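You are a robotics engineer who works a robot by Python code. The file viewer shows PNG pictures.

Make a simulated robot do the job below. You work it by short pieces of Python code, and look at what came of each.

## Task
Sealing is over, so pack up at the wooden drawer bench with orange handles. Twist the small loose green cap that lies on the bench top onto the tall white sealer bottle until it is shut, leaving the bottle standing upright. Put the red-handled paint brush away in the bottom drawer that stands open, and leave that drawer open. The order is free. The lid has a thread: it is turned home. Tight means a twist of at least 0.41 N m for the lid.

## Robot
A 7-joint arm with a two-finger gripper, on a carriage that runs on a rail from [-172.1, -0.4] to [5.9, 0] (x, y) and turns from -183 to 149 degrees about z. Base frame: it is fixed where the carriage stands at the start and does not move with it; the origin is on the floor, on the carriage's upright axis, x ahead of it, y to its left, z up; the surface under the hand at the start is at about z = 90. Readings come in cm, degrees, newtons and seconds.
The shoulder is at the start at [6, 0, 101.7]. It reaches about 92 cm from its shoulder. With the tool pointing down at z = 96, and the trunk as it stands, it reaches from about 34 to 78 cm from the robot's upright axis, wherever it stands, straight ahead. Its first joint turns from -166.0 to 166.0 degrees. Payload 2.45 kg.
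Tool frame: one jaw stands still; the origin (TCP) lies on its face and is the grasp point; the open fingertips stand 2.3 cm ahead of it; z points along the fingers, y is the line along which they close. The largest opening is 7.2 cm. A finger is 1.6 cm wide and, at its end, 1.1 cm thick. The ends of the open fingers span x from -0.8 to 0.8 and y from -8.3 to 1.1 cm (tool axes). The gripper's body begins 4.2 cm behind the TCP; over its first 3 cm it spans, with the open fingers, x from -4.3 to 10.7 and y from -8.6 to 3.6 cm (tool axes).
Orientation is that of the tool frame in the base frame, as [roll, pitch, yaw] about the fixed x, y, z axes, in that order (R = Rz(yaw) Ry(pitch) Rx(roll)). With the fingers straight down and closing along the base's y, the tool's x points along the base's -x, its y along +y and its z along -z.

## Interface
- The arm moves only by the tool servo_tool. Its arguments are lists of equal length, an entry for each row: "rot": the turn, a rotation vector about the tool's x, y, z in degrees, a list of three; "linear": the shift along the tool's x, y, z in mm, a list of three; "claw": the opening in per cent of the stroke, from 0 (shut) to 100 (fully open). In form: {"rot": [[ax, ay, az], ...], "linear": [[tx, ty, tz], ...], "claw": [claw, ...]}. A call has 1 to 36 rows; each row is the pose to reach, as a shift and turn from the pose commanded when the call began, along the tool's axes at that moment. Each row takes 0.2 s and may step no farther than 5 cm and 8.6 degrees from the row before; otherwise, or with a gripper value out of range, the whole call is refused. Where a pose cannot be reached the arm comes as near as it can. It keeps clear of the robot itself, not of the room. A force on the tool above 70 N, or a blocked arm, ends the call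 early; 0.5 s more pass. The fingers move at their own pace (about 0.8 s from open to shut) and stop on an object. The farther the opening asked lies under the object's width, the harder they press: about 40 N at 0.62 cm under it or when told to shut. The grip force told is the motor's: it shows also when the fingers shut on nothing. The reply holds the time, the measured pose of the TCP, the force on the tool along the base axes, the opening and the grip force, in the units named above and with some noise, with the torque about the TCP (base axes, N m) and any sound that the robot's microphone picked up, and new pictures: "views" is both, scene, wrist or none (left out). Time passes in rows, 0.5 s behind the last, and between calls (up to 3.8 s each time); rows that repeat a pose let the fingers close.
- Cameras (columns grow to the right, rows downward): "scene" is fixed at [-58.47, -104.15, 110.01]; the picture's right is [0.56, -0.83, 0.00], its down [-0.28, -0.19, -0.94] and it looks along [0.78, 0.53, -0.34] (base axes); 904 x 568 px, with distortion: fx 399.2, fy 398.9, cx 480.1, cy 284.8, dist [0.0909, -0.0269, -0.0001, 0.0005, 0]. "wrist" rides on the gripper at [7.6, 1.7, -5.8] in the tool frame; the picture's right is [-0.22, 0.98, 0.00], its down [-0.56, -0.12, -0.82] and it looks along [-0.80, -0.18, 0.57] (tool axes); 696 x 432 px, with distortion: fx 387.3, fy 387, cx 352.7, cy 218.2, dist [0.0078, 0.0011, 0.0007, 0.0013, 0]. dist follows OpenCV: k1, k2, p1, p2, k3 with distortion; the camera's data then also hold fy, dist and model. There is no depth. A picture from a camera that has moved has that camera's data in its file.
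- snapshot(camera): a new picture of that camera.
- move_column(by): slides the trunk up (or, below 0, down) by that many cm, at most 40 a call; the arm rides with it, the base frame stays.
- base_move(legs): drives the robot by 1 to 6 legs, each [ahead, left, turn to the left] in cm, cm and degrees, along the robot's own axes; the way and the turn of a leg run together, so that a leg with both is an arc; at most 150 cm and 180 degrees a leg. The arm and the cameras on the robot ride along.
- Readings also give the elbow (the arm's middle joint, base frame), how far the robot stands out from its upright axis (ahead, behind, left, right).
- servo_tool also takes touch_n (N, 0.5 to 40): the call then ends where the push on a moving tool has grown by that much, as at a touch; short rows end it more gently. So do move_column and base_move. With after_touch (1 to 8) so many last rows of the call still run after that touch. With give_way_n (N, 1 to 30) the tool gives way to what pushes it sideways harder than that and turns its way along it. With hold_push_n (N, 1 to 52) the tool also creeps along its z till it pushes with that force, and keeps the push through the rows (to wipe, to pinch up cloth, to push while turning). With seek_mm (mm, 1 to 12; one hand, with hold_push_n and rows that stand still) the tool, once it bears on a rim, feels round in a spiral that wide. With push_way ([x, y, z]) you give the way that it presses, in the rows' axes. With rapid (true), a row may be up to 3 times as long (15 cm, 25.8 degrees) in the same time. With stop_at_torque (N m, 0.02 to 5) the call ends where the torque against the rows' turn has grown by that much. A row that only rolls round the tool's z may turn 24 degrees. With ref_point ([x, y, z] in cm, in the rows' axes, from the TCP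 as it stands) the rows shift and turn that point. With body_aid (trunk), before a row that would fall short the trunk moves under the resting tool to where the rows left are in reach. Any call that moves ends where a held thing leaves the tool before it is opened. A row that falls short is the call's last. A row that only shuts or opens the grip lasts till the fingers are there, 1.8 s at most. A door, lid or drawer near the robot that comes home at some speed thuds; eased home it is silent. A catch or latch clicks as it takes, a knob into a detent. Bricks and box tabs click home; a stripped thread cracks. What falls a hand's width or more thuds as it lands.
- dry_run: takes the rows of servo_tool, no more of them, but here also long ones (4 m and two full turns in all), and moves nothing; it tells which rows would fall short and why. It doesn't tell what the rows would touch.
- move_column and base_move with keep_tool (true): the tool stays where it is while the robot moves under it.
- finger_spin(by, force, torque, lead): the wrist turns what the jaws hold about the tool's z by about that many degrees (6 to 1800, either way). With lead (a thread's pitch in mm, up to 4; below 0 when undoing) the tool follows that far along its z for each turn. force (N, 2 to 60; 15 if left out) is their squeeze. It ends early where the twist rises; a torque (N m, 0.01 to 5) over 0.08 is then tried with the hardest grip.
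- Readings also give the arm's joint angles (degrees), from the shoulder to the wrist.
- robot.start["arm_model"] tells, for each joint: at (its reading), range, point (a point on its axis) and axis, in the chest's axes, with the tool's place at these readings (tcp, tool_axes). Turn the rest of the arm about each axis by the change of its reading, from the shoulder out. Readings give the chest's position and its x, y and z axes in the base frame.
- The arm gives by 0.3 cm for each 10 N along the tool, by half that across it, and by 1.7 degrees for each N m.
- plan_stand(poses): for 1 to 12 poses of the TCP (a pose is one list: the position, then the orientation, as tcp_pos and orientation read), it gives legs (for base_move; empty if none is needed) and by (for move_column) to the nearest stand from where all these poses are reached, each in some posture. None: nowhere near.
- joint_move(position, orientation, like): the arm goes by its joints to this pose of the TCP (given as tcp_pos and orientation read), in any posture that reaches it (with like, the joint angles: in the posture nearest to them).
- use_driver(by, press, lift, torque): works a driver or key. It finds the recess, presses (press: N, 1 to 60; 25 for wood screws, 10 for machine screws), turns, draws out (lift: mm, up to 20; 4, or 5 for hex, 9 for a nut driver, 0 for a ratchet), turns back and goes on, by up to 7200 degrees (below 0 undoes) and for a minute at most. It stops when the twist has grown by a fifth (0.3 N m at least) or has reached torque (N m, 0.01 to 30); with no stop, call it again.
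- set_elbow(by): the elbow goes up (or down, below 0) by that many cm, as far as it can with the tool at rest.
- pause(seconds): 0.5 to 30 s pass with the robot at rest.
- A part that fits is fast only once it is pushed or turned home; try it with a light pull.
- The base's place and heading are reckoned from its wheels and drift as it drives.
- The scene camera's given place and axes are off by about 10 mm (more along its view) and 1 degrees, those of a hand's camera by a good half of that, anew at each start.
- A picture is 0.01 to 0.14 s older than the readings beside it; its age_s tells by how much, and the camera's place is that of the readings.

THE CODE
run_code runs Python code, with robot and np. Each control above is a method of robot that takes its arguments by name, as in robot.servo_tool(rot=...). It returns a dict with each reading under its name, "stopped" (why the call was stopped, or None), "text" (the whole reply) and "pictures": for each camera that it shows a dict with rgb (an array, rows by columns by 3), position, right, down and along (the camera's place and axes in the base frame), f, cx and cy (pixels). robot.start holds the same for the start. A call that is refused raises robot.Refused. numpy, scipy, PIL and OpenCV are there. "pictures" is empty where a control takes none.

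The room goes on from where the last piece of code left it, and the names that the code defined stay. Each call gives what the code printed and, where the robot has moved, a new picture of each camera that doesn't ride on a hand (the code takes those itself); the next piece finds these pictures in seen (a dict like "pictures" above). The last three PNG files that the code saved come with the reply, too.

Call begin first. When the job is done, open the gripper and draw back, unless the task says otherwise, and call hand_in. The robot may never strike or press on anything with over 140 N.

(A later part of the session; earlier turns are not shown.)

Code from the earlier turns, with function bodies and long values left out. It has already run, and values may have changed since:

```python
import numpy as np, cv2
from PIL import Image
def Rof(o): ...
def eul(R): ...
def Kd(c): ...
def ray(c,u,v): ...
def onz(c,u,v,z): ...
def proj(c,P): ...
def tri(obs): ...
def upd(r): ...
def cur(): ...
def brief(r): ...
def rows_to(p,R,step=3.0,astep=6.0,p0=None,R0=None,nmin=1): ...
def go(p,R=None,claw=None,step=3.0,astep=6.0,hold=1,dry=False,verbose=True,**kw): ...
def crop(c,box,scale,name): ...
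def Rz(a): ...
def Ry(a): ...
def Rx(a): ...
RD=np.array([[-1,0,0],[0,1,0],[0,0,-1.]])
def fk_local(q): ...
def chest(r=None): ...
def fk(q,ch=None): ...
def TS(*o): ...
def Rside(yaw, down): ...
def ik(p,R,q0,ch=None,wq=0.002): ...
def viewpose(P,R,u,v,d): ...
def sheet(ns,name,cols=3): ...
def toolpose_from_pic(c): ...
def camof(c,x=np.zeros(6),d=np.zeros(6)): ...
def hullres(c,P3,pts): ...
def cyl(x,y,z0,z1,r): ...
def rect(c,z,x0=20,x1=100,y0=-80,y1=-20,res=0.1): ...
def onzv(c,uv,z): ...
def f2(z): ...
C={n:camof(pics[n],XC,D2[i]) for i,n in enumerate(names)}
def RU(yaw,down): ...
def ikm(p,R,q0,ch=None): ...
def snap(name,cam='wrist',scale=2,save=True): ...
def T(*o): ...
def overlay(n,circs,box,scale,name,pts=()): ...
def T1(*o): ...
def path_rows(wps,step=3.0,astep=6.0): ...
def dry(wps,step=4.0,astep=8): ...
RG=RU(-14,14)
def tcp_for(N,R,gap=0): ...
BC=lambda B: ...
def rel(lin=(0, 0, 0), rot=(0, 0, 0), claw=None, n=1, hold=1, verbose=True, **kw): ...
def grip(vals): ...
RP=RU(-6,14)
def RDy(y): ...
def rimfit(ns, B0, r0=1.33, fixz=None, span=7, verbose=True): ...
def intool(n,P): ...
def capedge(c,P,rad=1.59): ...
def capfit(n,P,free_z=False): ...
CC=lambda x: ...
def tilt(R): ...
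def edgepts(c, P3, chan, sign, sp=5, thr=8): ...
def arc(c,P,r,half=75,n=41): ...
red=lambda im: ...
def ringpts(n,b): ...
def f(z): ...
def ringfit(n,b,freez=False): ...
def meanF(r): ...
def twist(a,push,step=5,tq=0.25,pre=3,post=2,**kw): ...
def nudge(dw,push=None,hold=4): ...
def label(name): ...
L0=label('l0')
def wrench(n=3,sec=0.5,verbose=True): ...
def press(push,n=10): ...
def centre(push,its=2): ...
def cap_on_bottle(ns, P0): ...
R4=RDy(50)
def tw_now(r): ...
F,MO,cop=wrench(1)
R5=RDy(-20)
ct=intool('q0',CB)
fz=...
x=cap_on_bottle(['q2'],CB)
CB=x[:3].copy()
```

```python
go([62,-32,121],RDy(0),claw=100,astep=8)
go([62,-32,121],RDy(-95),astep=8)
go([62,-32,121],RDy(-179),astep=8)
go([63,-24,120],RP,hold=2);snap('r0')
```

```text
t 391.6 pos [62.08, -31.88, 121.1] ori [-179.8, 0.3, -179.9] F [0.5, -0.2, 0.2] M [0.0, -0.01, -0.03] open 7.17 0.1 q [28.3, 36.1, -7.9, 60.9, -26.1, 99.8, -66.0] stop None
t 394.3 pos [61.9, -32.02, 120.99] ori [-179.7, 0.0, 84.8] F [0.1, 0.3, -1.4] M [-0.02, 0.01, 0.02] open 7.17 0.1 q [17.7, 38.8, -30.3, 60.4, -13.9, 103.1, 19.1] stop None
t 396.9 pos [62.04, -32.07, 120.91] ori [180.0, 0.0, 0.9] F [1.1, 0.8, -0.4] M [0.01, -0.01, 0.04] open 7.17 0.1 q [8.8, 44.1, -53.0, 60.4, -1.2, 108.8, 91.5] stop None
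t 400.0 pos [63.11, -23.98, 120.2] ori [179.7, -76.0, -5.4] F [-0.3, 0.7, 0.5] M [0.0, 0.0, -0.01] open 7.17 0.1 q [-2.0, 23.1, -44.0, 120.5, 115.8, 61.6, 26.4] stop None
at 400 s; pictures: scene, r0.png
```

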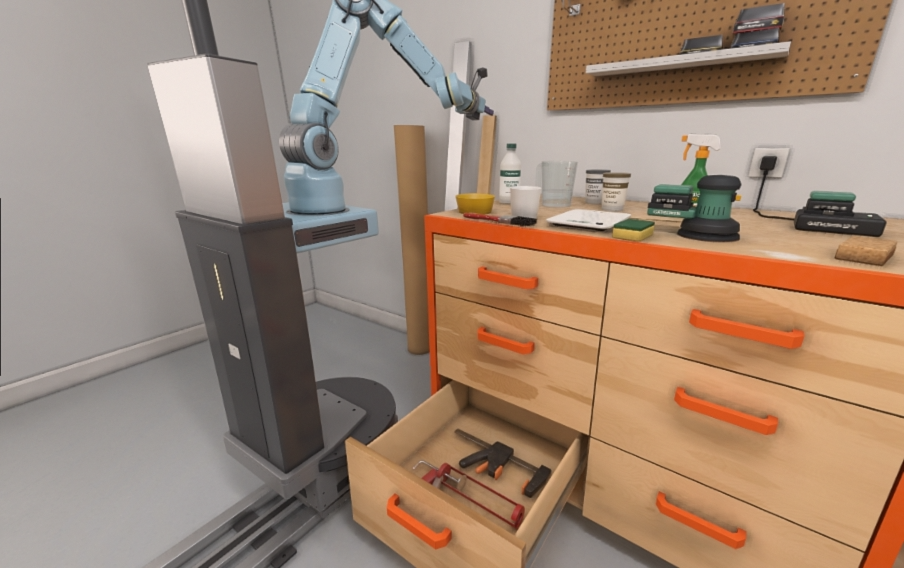

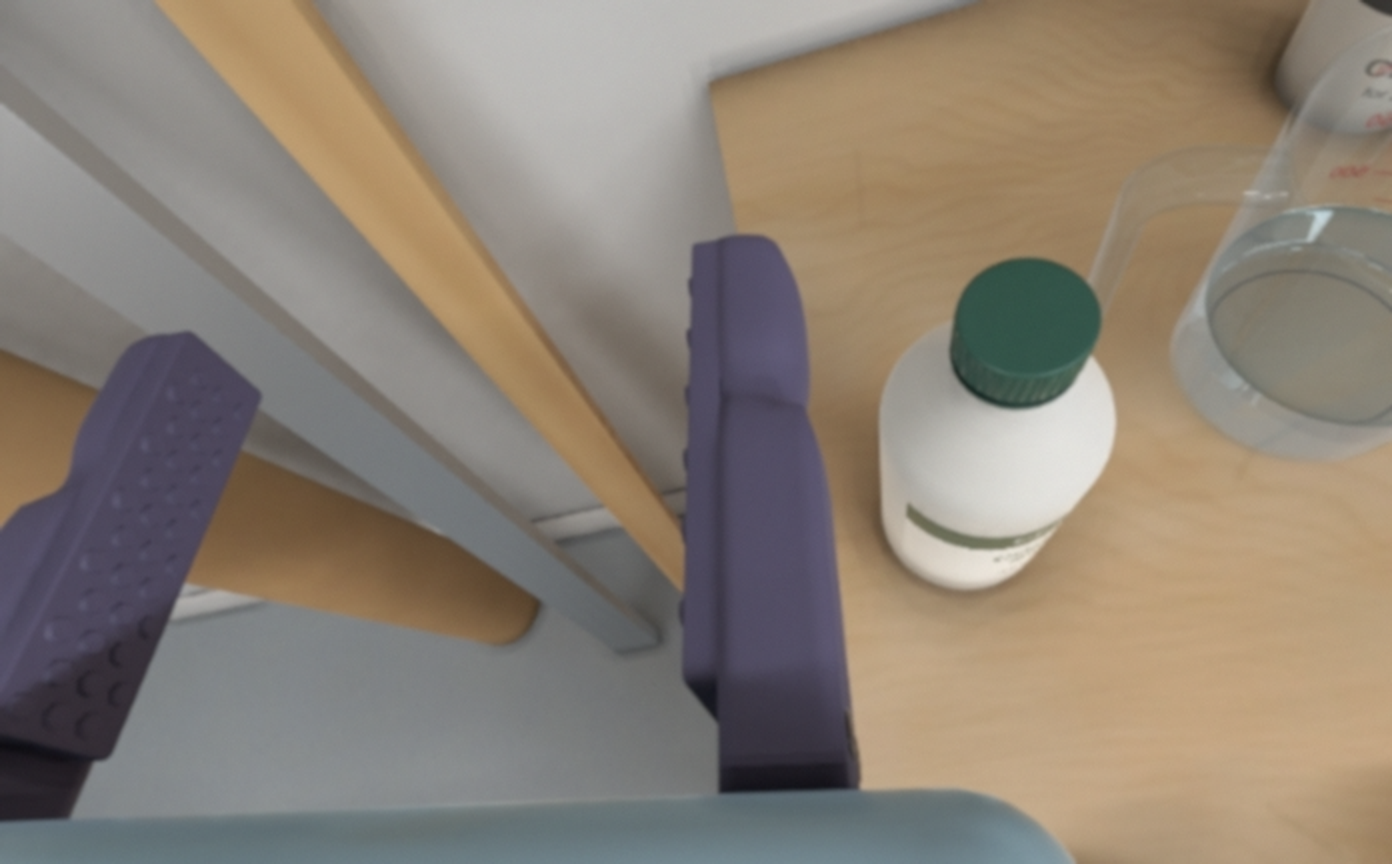

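```python
print(onz(C['r0'],1028/2,315/2,110.11))
def tcpc(N,R,gap=0): return np.array(N)-R@np.array([0,-1.63-gap,0.7])
NC=np.array([68.28,-30.8,109.42])
go(tcpc(NC+[0,0,5],RP,.7),RP,claw=80,step=2,hold=2)
snap('r1',save=False)
u,v=proj(C['r1'],[68.28,-30.8,110.11])[0];px=C['r1']['rgb'][int(v),int(u)];print(u,v,px)
assert px[1]>px[0]+15
r=go(tcpc(NC,RP,.7),RP,step=0.7,hold=2,touch_n=4)
snap('r2',save=False)
x=capfit('r2',np.array([68.28,-30.8,110.11]))
Image.fromarray(np.hstack([overlay(n,CC(x),(160,80,420,330),3,None) for n in ('r1','r2')])).save('k.png')
```

```text
[ 68.25 -30.89 110.11]
t 401.8 pos [67.16, -33.08, 114.47] ori [179.7, -76.0, -5.4] F [0.9, -0.4, -0.2] M [0.02, -0.05, -0.02] open 5.82 0.2 q [11.1, 39.0, -40.6, 106.3, 111.4, 71.9, 28.7] stop None
310.04535770731013 241.351854404365 [42 59 53]
t 404.3 pos [67.43, -33.07, 109.5] ori [179.6, -76.0, -6.0] F [-0.2, 0.3, -0.2] M [0.02, 0.01, -0.02] open 5.82 0.0 q [11.3, 44.4, -39.9, 107.8, 115.5, 76.9, 22.8] stop None
r2 [ 68.16 -30.94 110.11   1.65   0.14] rms 1.13 60 tool [ 0.69 -2.19  0.34]
at 404 s; pictures: scene, k.png
```

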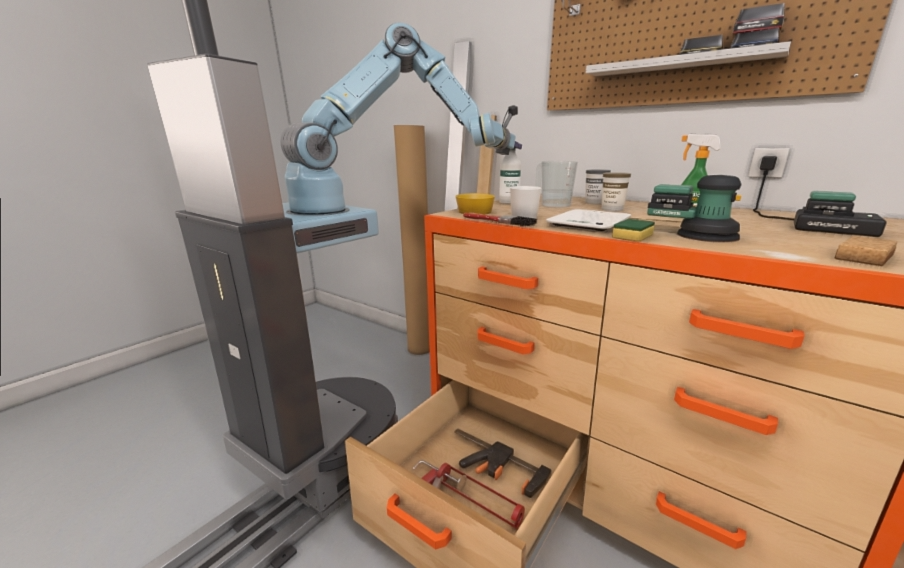

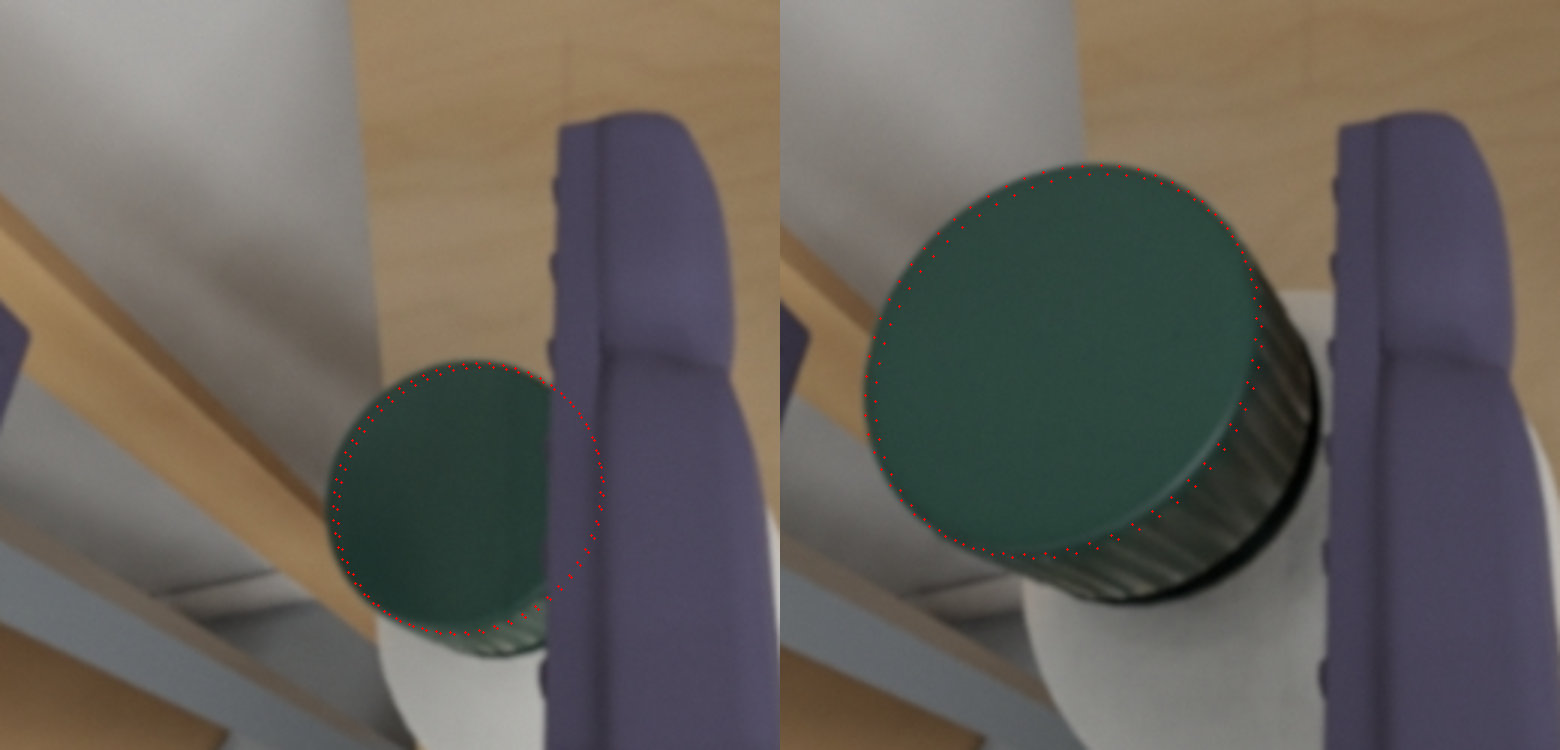

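```python
rel((0,-0.55,0),n=3,claw=56)
grip([50,47,45,43,40,35,20,0,0,0])
P6,R6=cur()
r=rel(R6.T@np.array([0,0,2.5]),n=6,hold=2);F,_,_=wrench(1)
assert F[2]<-2.3 and r['opening']>3
off=np.array([0,-1.63,0.52])
zc=P6[2]+2.5
def tb(xy,R,z): 
    p=np.r_[xy,0]-R@off;p[2]=z;return p
r=go(tb([88,-30.5],RP,zc),RP,step=0.7,touch_n=4);assert not r['stopped']
snap('r3')
r=go(tb([89.9,-41.7],RG,zc),RG,step=0.6,hold=2,touch_n=4)
snap('r4')
```

```text
t 405.2 pos [67.39, -32.55, 109.65] ori [179.7, -76.0, -6.1] F [-0.6, 0.6, -0.7] M [-0.01, -0.01, 0.02] open 3.98 0.0 q [10.7, 44.2, -39.9, 108.4, 116.0, 76.6, 22.5] stop None
t 408.0 pos [67.39, -32.53, 109.65] ori [-180.0, -75.9, -6.1] F [0.5, -0.4, 0.7] M [-0.02, 0.0, -0.01] open 3.24 39.1 q [10.7, 44.1, -39.9, 108.4, 115.9, 76.5, 22.6] stop None
t 409.7 pos [67.53, -32.56, 112.05] ori [-179.2, -76.2, -7.0] F [0.3, 0.5, -4.9] M [-0.05, 0.04, 0.04] open 3.24 39.4 q [10.2, 41.5, -40.5, 107.8, 114.6, 74.1, 25.6] stop None
   F [-0.35  0.39 -3.69] M [-0.04  0.05 -0.03] twist -0.041 cop [-30.05  24.82] axis [ 69.17 -31.08 111.7 ] tilt [55.34 -5.99]
t 418.6 pos [87.21, -32.06, 112.03] ori [-179.9, -76.0, -6.3] F [-0.4, 0.6, -3.7] M [-0.05, 0.05, -0.04] open 3.24 39.1 q [10.9, 59.3, -36.2, 64.8, 119.3, 46.0, 56.7] stop None
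t 423.7 pos [89.08, -43.23, 112.09] ori [180.0, -75.8, -13.6] F [-0.5, 0.3, -3.5] M [-0.04, 0.01, -0.01] open 3.24 38.8 q [23.8, 72.2, -38.6, 32.6, 104.1, 34.8, 89.0] stop None
at 424 s; pictures: scene, r3.png, r4.png
```

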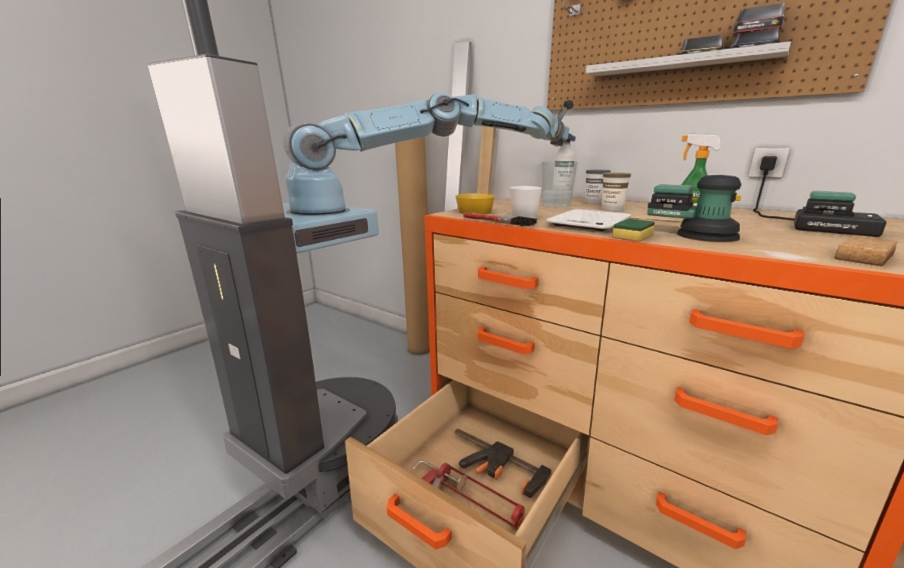

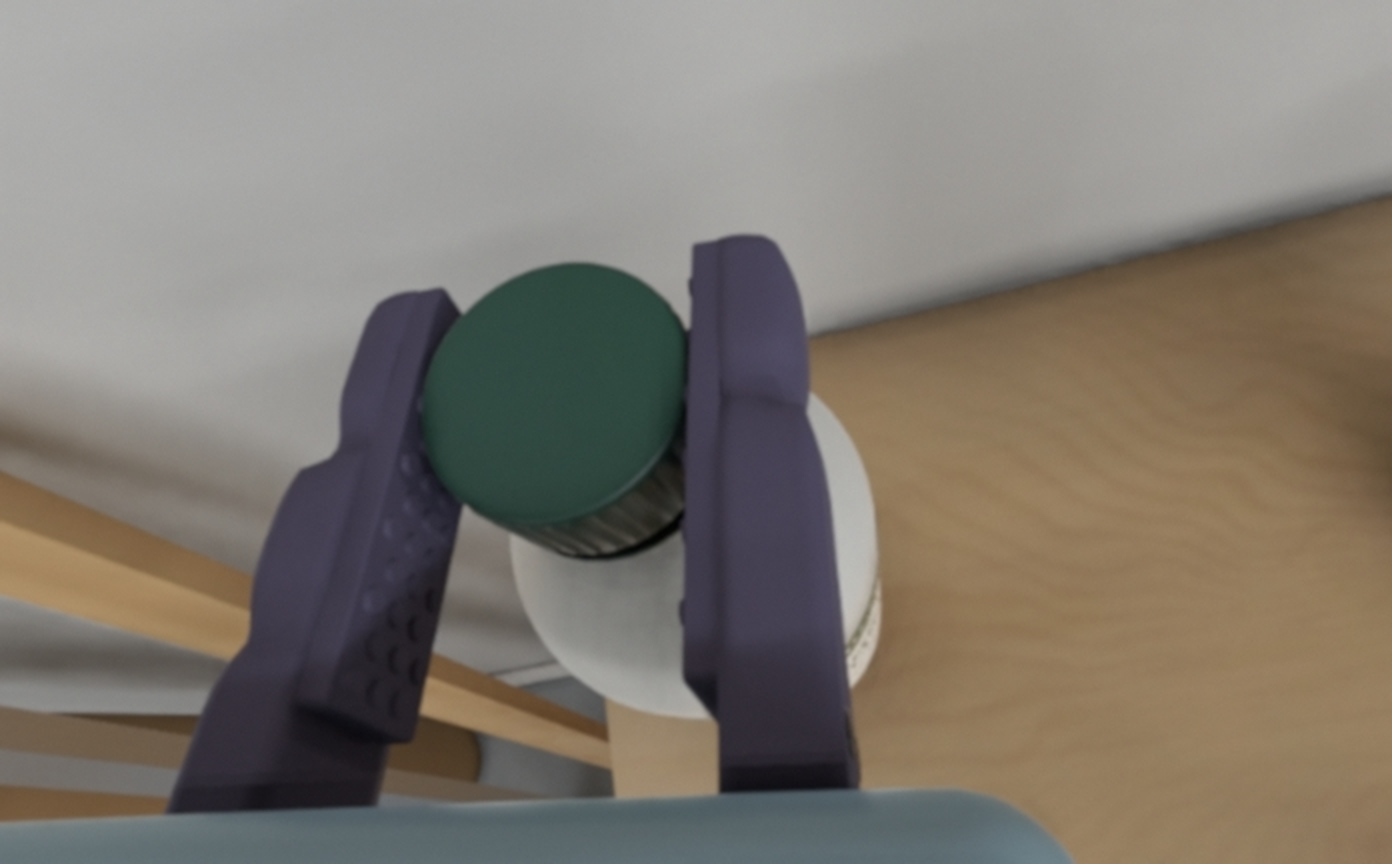

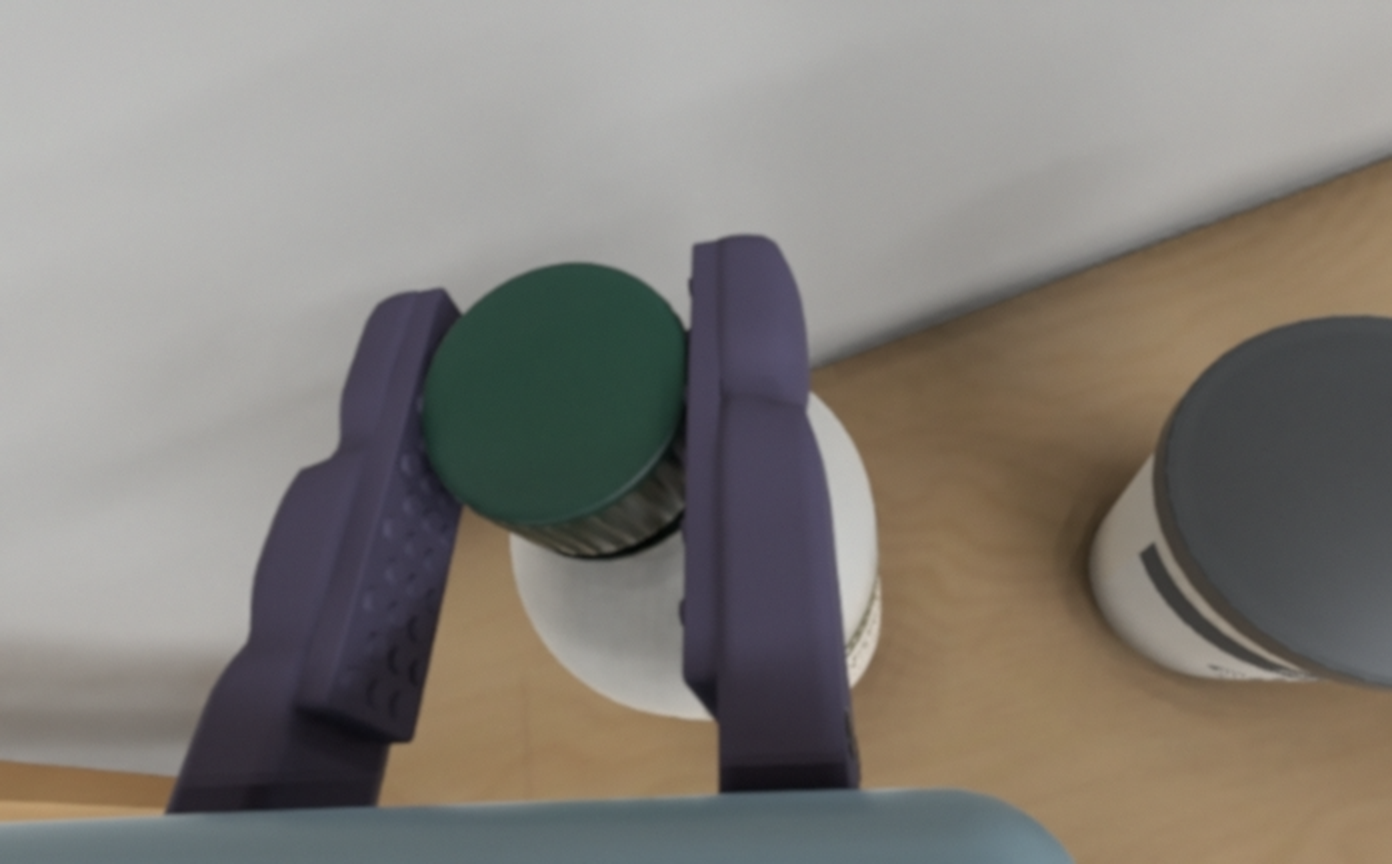

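```python
p,R=cur()
r=rel(R.T@np.array([0,0,-(p[2]-P6[2])+0.35]),n=7,touch_n=4)
for i in range(9):
    rel(R.T@np.array([0,0,-0.1]),hold=1,verbose=False)
    r=upd(robot.pause(seconds=1));fz=eval(meanF(r))[2];print(r['tcp_pos'],fz)
    if fz>-0.8: break
assert fz>-0.8
grip([35,42,46,50,55,62,75])
rel((0,0.7,0),n=3)
r=rel(R.T@np.array([0,0,5]),n=6,touch_n=4)
go([86,-34,118],RU(-12,10),claw=100,hold=2);snap('r5')
print(onz(C['r5'],1079/2,312/2,110.11))
```

```text
t 425.6 pos [89.14, -43.16, 109.94] ori [180.0, -75.8, -13.6] F [0.3, -0.3, -3.2] M [-0.07, 0.04, 0.0] open 3.24 39.4 q [23.8, 73.1, -36.8, 34.1, 107.5, 34.2, 84.0] stop None
[89.14, -43.16, 109.96] -3.76
[89.05, -43.21, 109.84] -3.63
[89.11, -43.22, 109.76] -3.58
[89.25, -43.17, 109.65] -3.55
[89.0, -43.0, 109.75] -1.4
[89.0, -43.0, 109.75] 2.6
t 437.9 pos [89.0, -43.04, 109.71] ori [179.5, -75.9, -13.2] F [0.2, 0.2, 0.0] M [0.0, 0.01, 0.01] open 5.34 0.0 q [23.9, 73.3, -36.2, 34.4, 108.3, 34.1, 82.6] stop None
t 438.8 pos [88.94, -43.91, 109.53] ori [179.5, -75.9, -13.2] F [0.5, -0.9, -0.1] M [0.0, 0.01, 0.02] open 5.34 0.1 q [24.8, 74.0, -36.5, 32.6, 107.1, 34.3, 84.2] stop None
t 441.2 pos [88.95, -43.94, 114.43] ori [179.5, -75.9, -13.2] F [-0.7, -0.5, 0.3] M [0.0, -0.02, 0.0] open 5.34 0.1 q [25.5, 72.4, -39.7, 27.6, 97.4, 35.2, 97.3] stop None
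t 442.7 pos [85.92, -33.84, 118.18] ori [-179.2, -79.6, -12.9] F [0.5, 0.8, 0.2] M [0.0, -0.02, 0.04] open 7.15 0.1 q [11.0, 54.4, -36.1, 65.7, 123.3, 39.9, 57.6] stop None
[ 89.8  -41.76 110.11]
at 443 s; pictures: scene, r5.png
```

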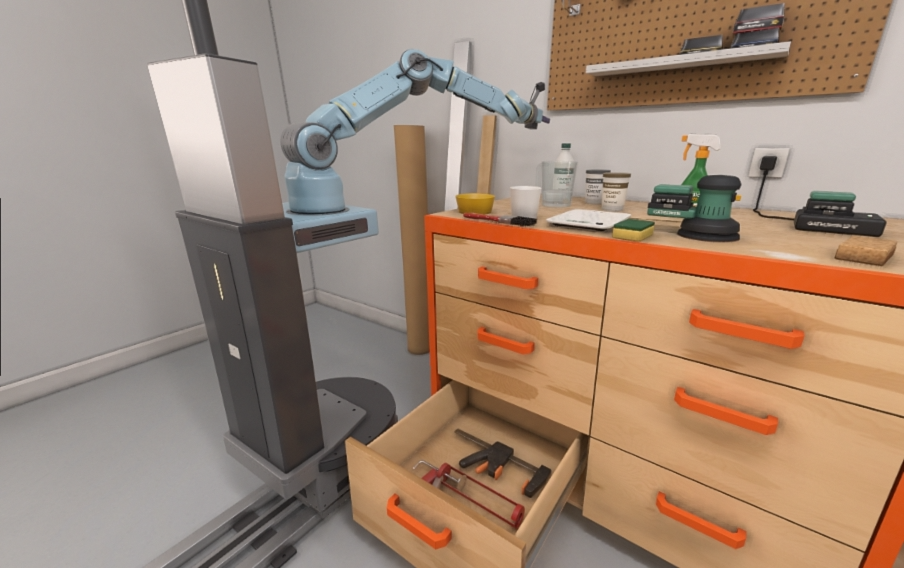

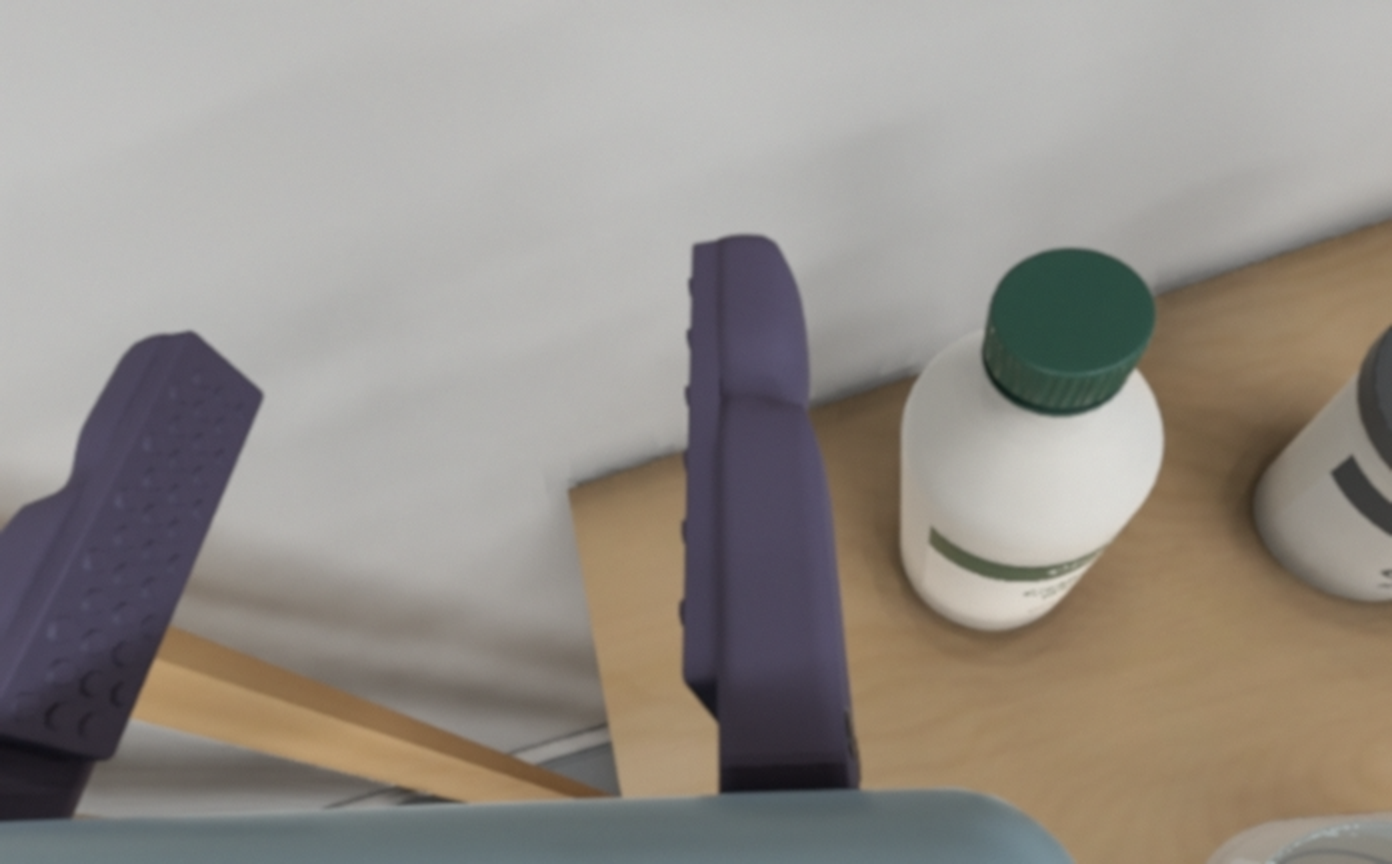

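```python
go([66,-32,123],RU(-8,45))
go([55,-33,120],RU(0,90))
go([36,-32,112],Rz(-90)@Ry(25)@RD,astep=7,hold=2);snap('t0')
go([27,-40,110],Rz(-60)@Ry(25)@RD,hold=2);snap('t1')
go([30,-48,112],Rz(0)@Ry(30)@RD,hold=2);snap('t2')
```

```text
t 444.7 pos [66.08, -32.11, 122.84] ori [179.9, -45.4, -8.0] F [-0.4, -0.1, 0.2] M [0.02, -0.03, -0.02] open 7.15 0.1 q [6.3, 29.5, -44.9, 88.2, 52.8, 54.1, 94.0] stop None
t 446.8 pos [55.04, -32.99, 120.02] ori [-179.7, 0.4, -0.1] F [-0.2, -0.1, -0.4] M [-0.02, 0.02, -0.01] open 7.15 0.0 q [7.7, 35.1, -50.9, 77.3, -2.3, 96.2, 93.1] stop None
t 450.2 pos [35.88, -31.92, 111.94] ori [179.3, -24.8, 90.4] F [0.2, -1.1, 0.1] M [-0.02, -0.05, 0.02] open 7.15 0.1 q [39.6, 22.9, -24.8, 106.2, -6.6, 91.8, -11.1] stop None
t 451.8 pos [26.96, -39.91, 110.12] ori [-179.5, -25.1, 119.9] F [-0.2, -0.4, -0.4] M [0.01, 0.03, 0.0] open 7.15 0.1 q [51.7, 29.1, -22.1, 99.0, -23.5, 93.6, -43.5] stop None
t 454.9 pos [30.12, -48.12, 111.93] ori [179.8, -29.9, 179.8] F [0.0, -0.3, 0.1] M [-0.02, -0.01, 0.02] open 7.15 0.1 q [51.1, 33.9, -14.2, 86.5, -45.8, 89.7, -82.8] stop None
at 455 s; pictures: scene, t0.png, t1.png, t2.png
```

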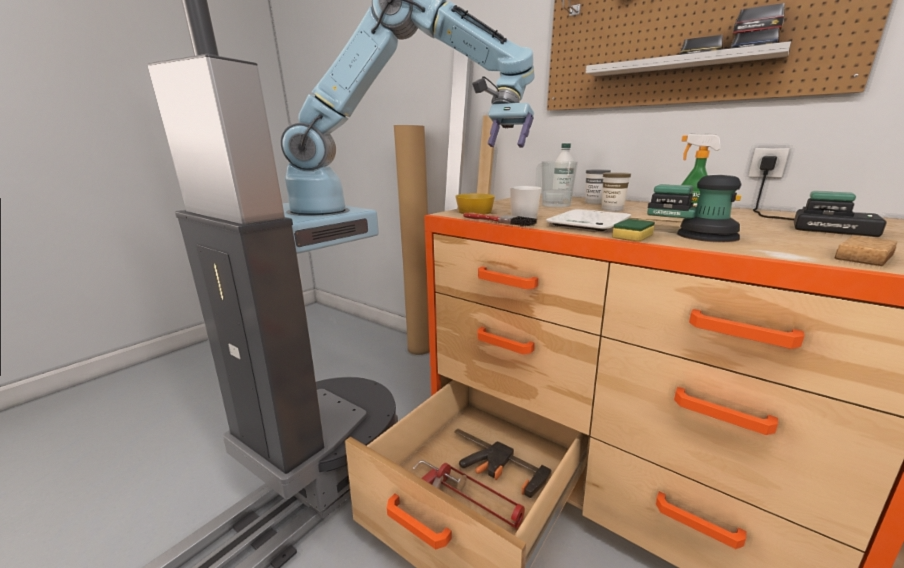

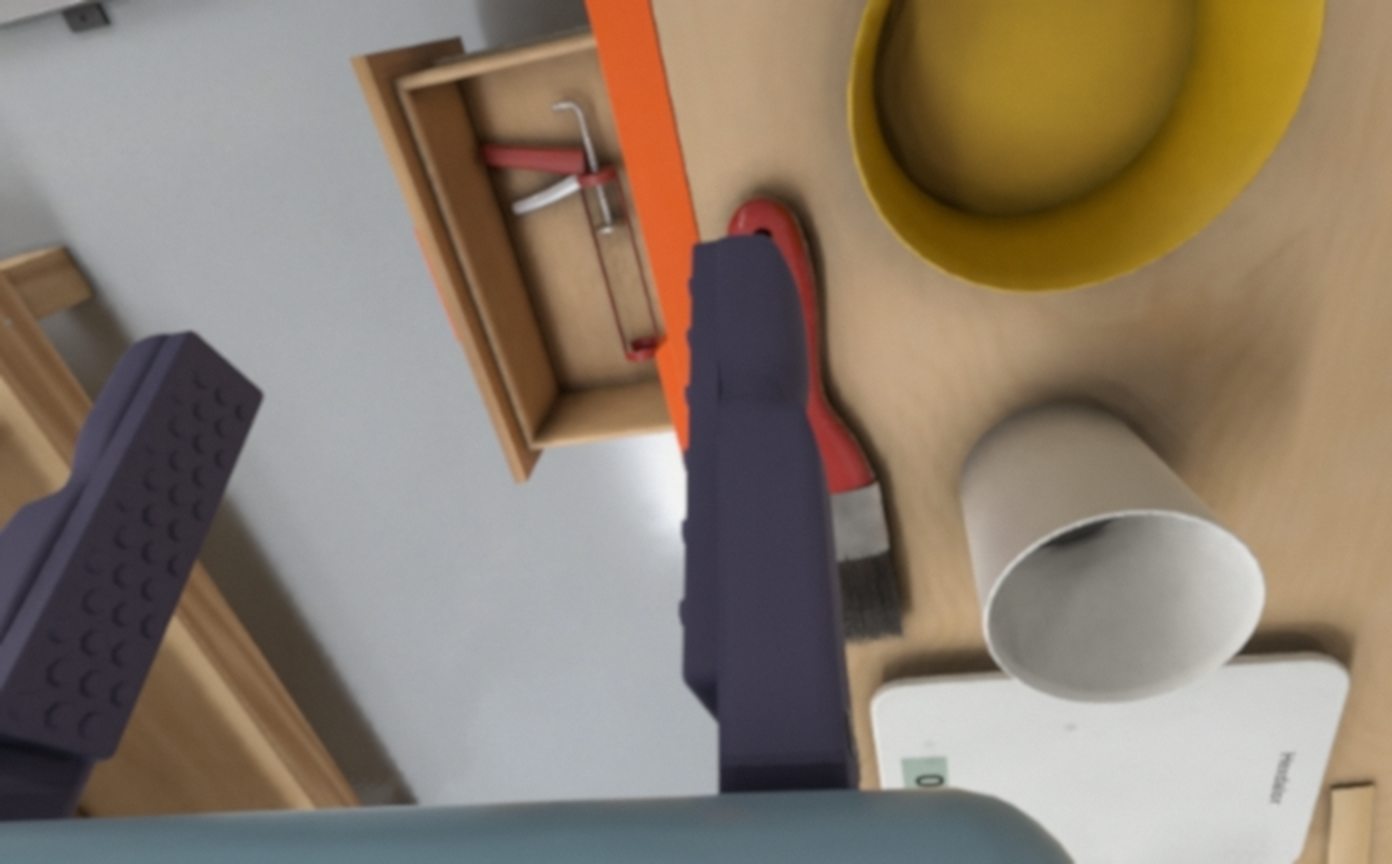

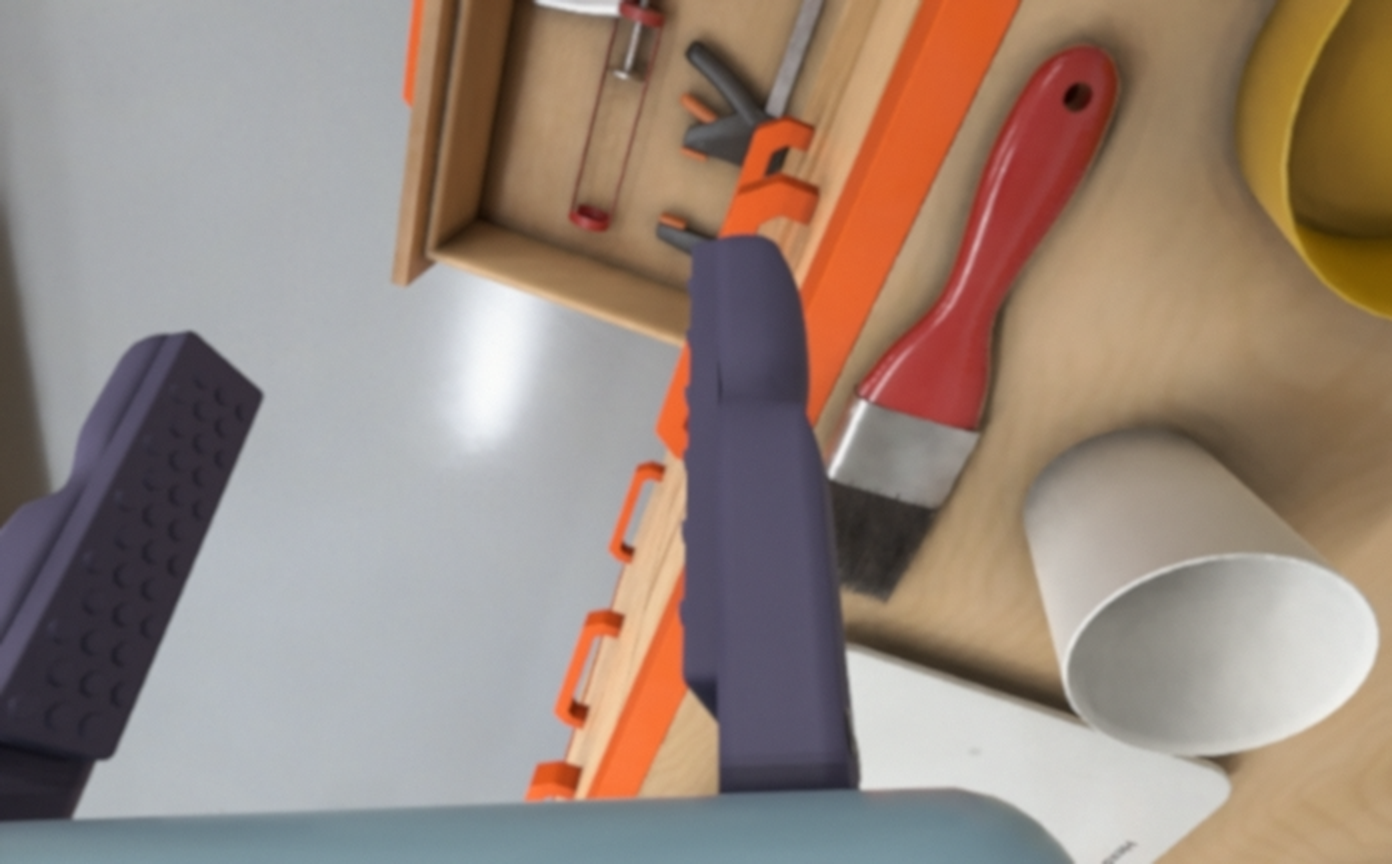

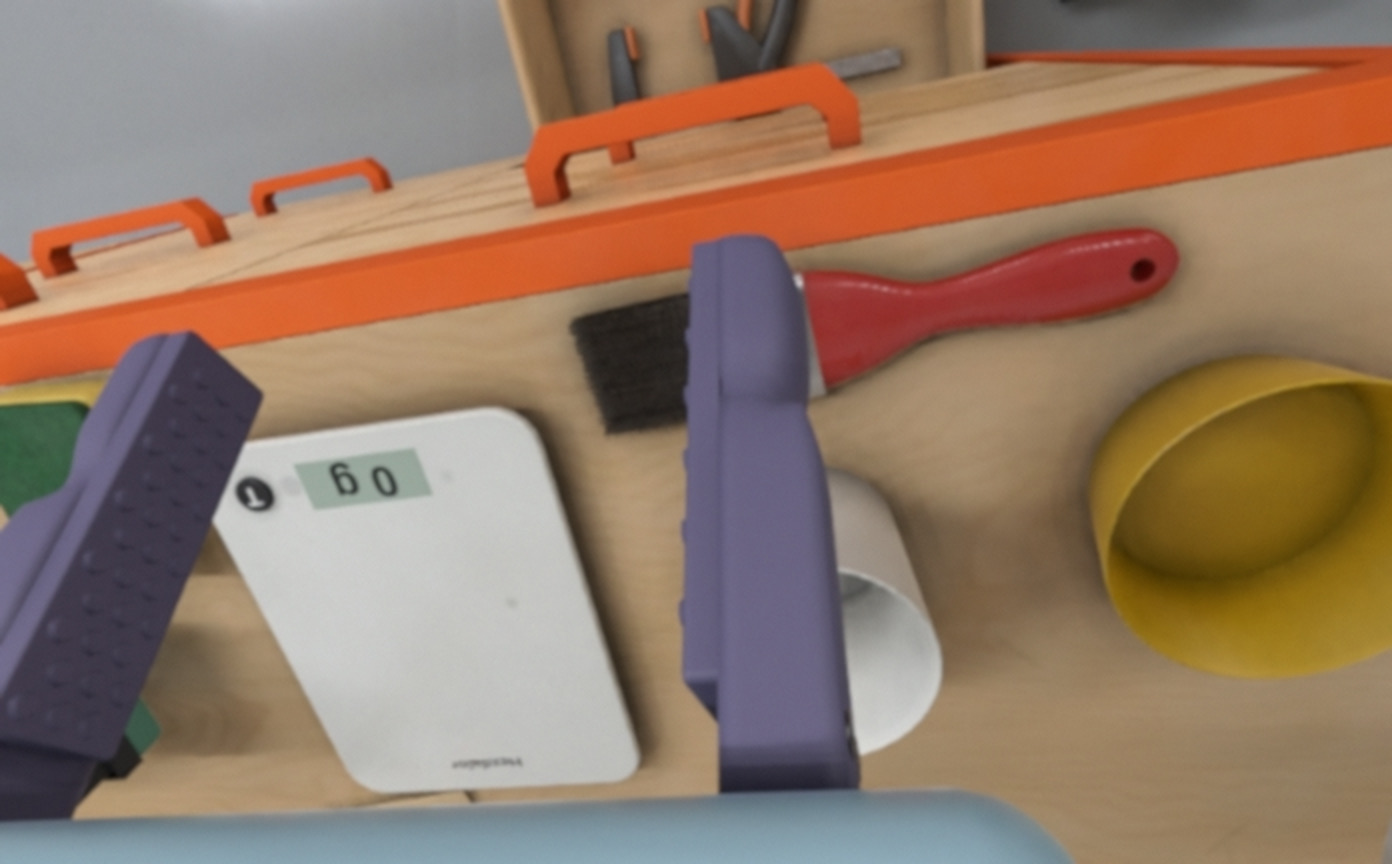

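```python
print('hole',T(('t1',1077,97),('t2',1142,270)))
print('ferrule corner',T(('t1',980,432),('t0',877,483),('t2',826,390)))
print('bristle corner',T(('t1',888,600),('t0',903,633),('t2',608,433)))
print('drawer front right top',T(('t0',522,483),('t1',400,286)),T(('t0',533,447),('t1',432,254)))
print('drawer floor corner',T(('t0',560,390),('t1',478,219)))
print('gun tip',T(('t0',642,350),('t1',590,216)))
go([14,-48,108],Rz(-90)@Ry(40)@RD,astep=7,hold=2);snap('u0')
go([8,-58,100],Rz(-20)@Ry(35)@RD,astep=7,hold=2);snap('u1')
im=rect(C['t1'],91,x0=25,x1=50,y0=-62,y1=-26,res=0.025);Image.fromarray(im).save('u2.png')
```

```text
hole (array([ 35.46, -35.79,  91.53]), [0.02, 0.02])
ferrule corner (array([ 38.52, -47.19,  91.44]), [0.02, 0.11, 0.12])
bristle corner (array([ 39.07, -56.36,  91.35]), [0.06, 0.01, 0.05])
drawer front right top (array([ -4.95, -78.27,  37.78]), [0.02, 0.02]) (array([ -2.44, -73.91,  36.26]), [0.01, 0.01])
drawer floor corner (array([ -3.76, -75.22,  17.82]), [0.29, 0.29])
gun tip (array([ 11.63, -67.94,  23.57]), [0.15, 0.15])
t 458.1 pos [13.81, -48.1, 108.04] ori [179.7, -40.0, 90.2] F [-0.7, -0.8, 0.2] M [0.0, 0.04, 0.0] open 7.15 0.1 q [70.7, 45.9, -30.3, 79.4, -28.8, 124.4, -57.1] stop None
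t 460.7 pos [8.22, -58.04, 100.02] ori [179.9, -35.5, 160.3] F [-0.3, 0.9, 0.3] M [0.01, -0.05, -0.01] open 7.15 0.0 q [73.0, 52.2, -20.1, 76.6, -41.0, 80.8, -82.1] stop None
at 461 s; pictures: scene, u0.png, u1.png, u2.png
```

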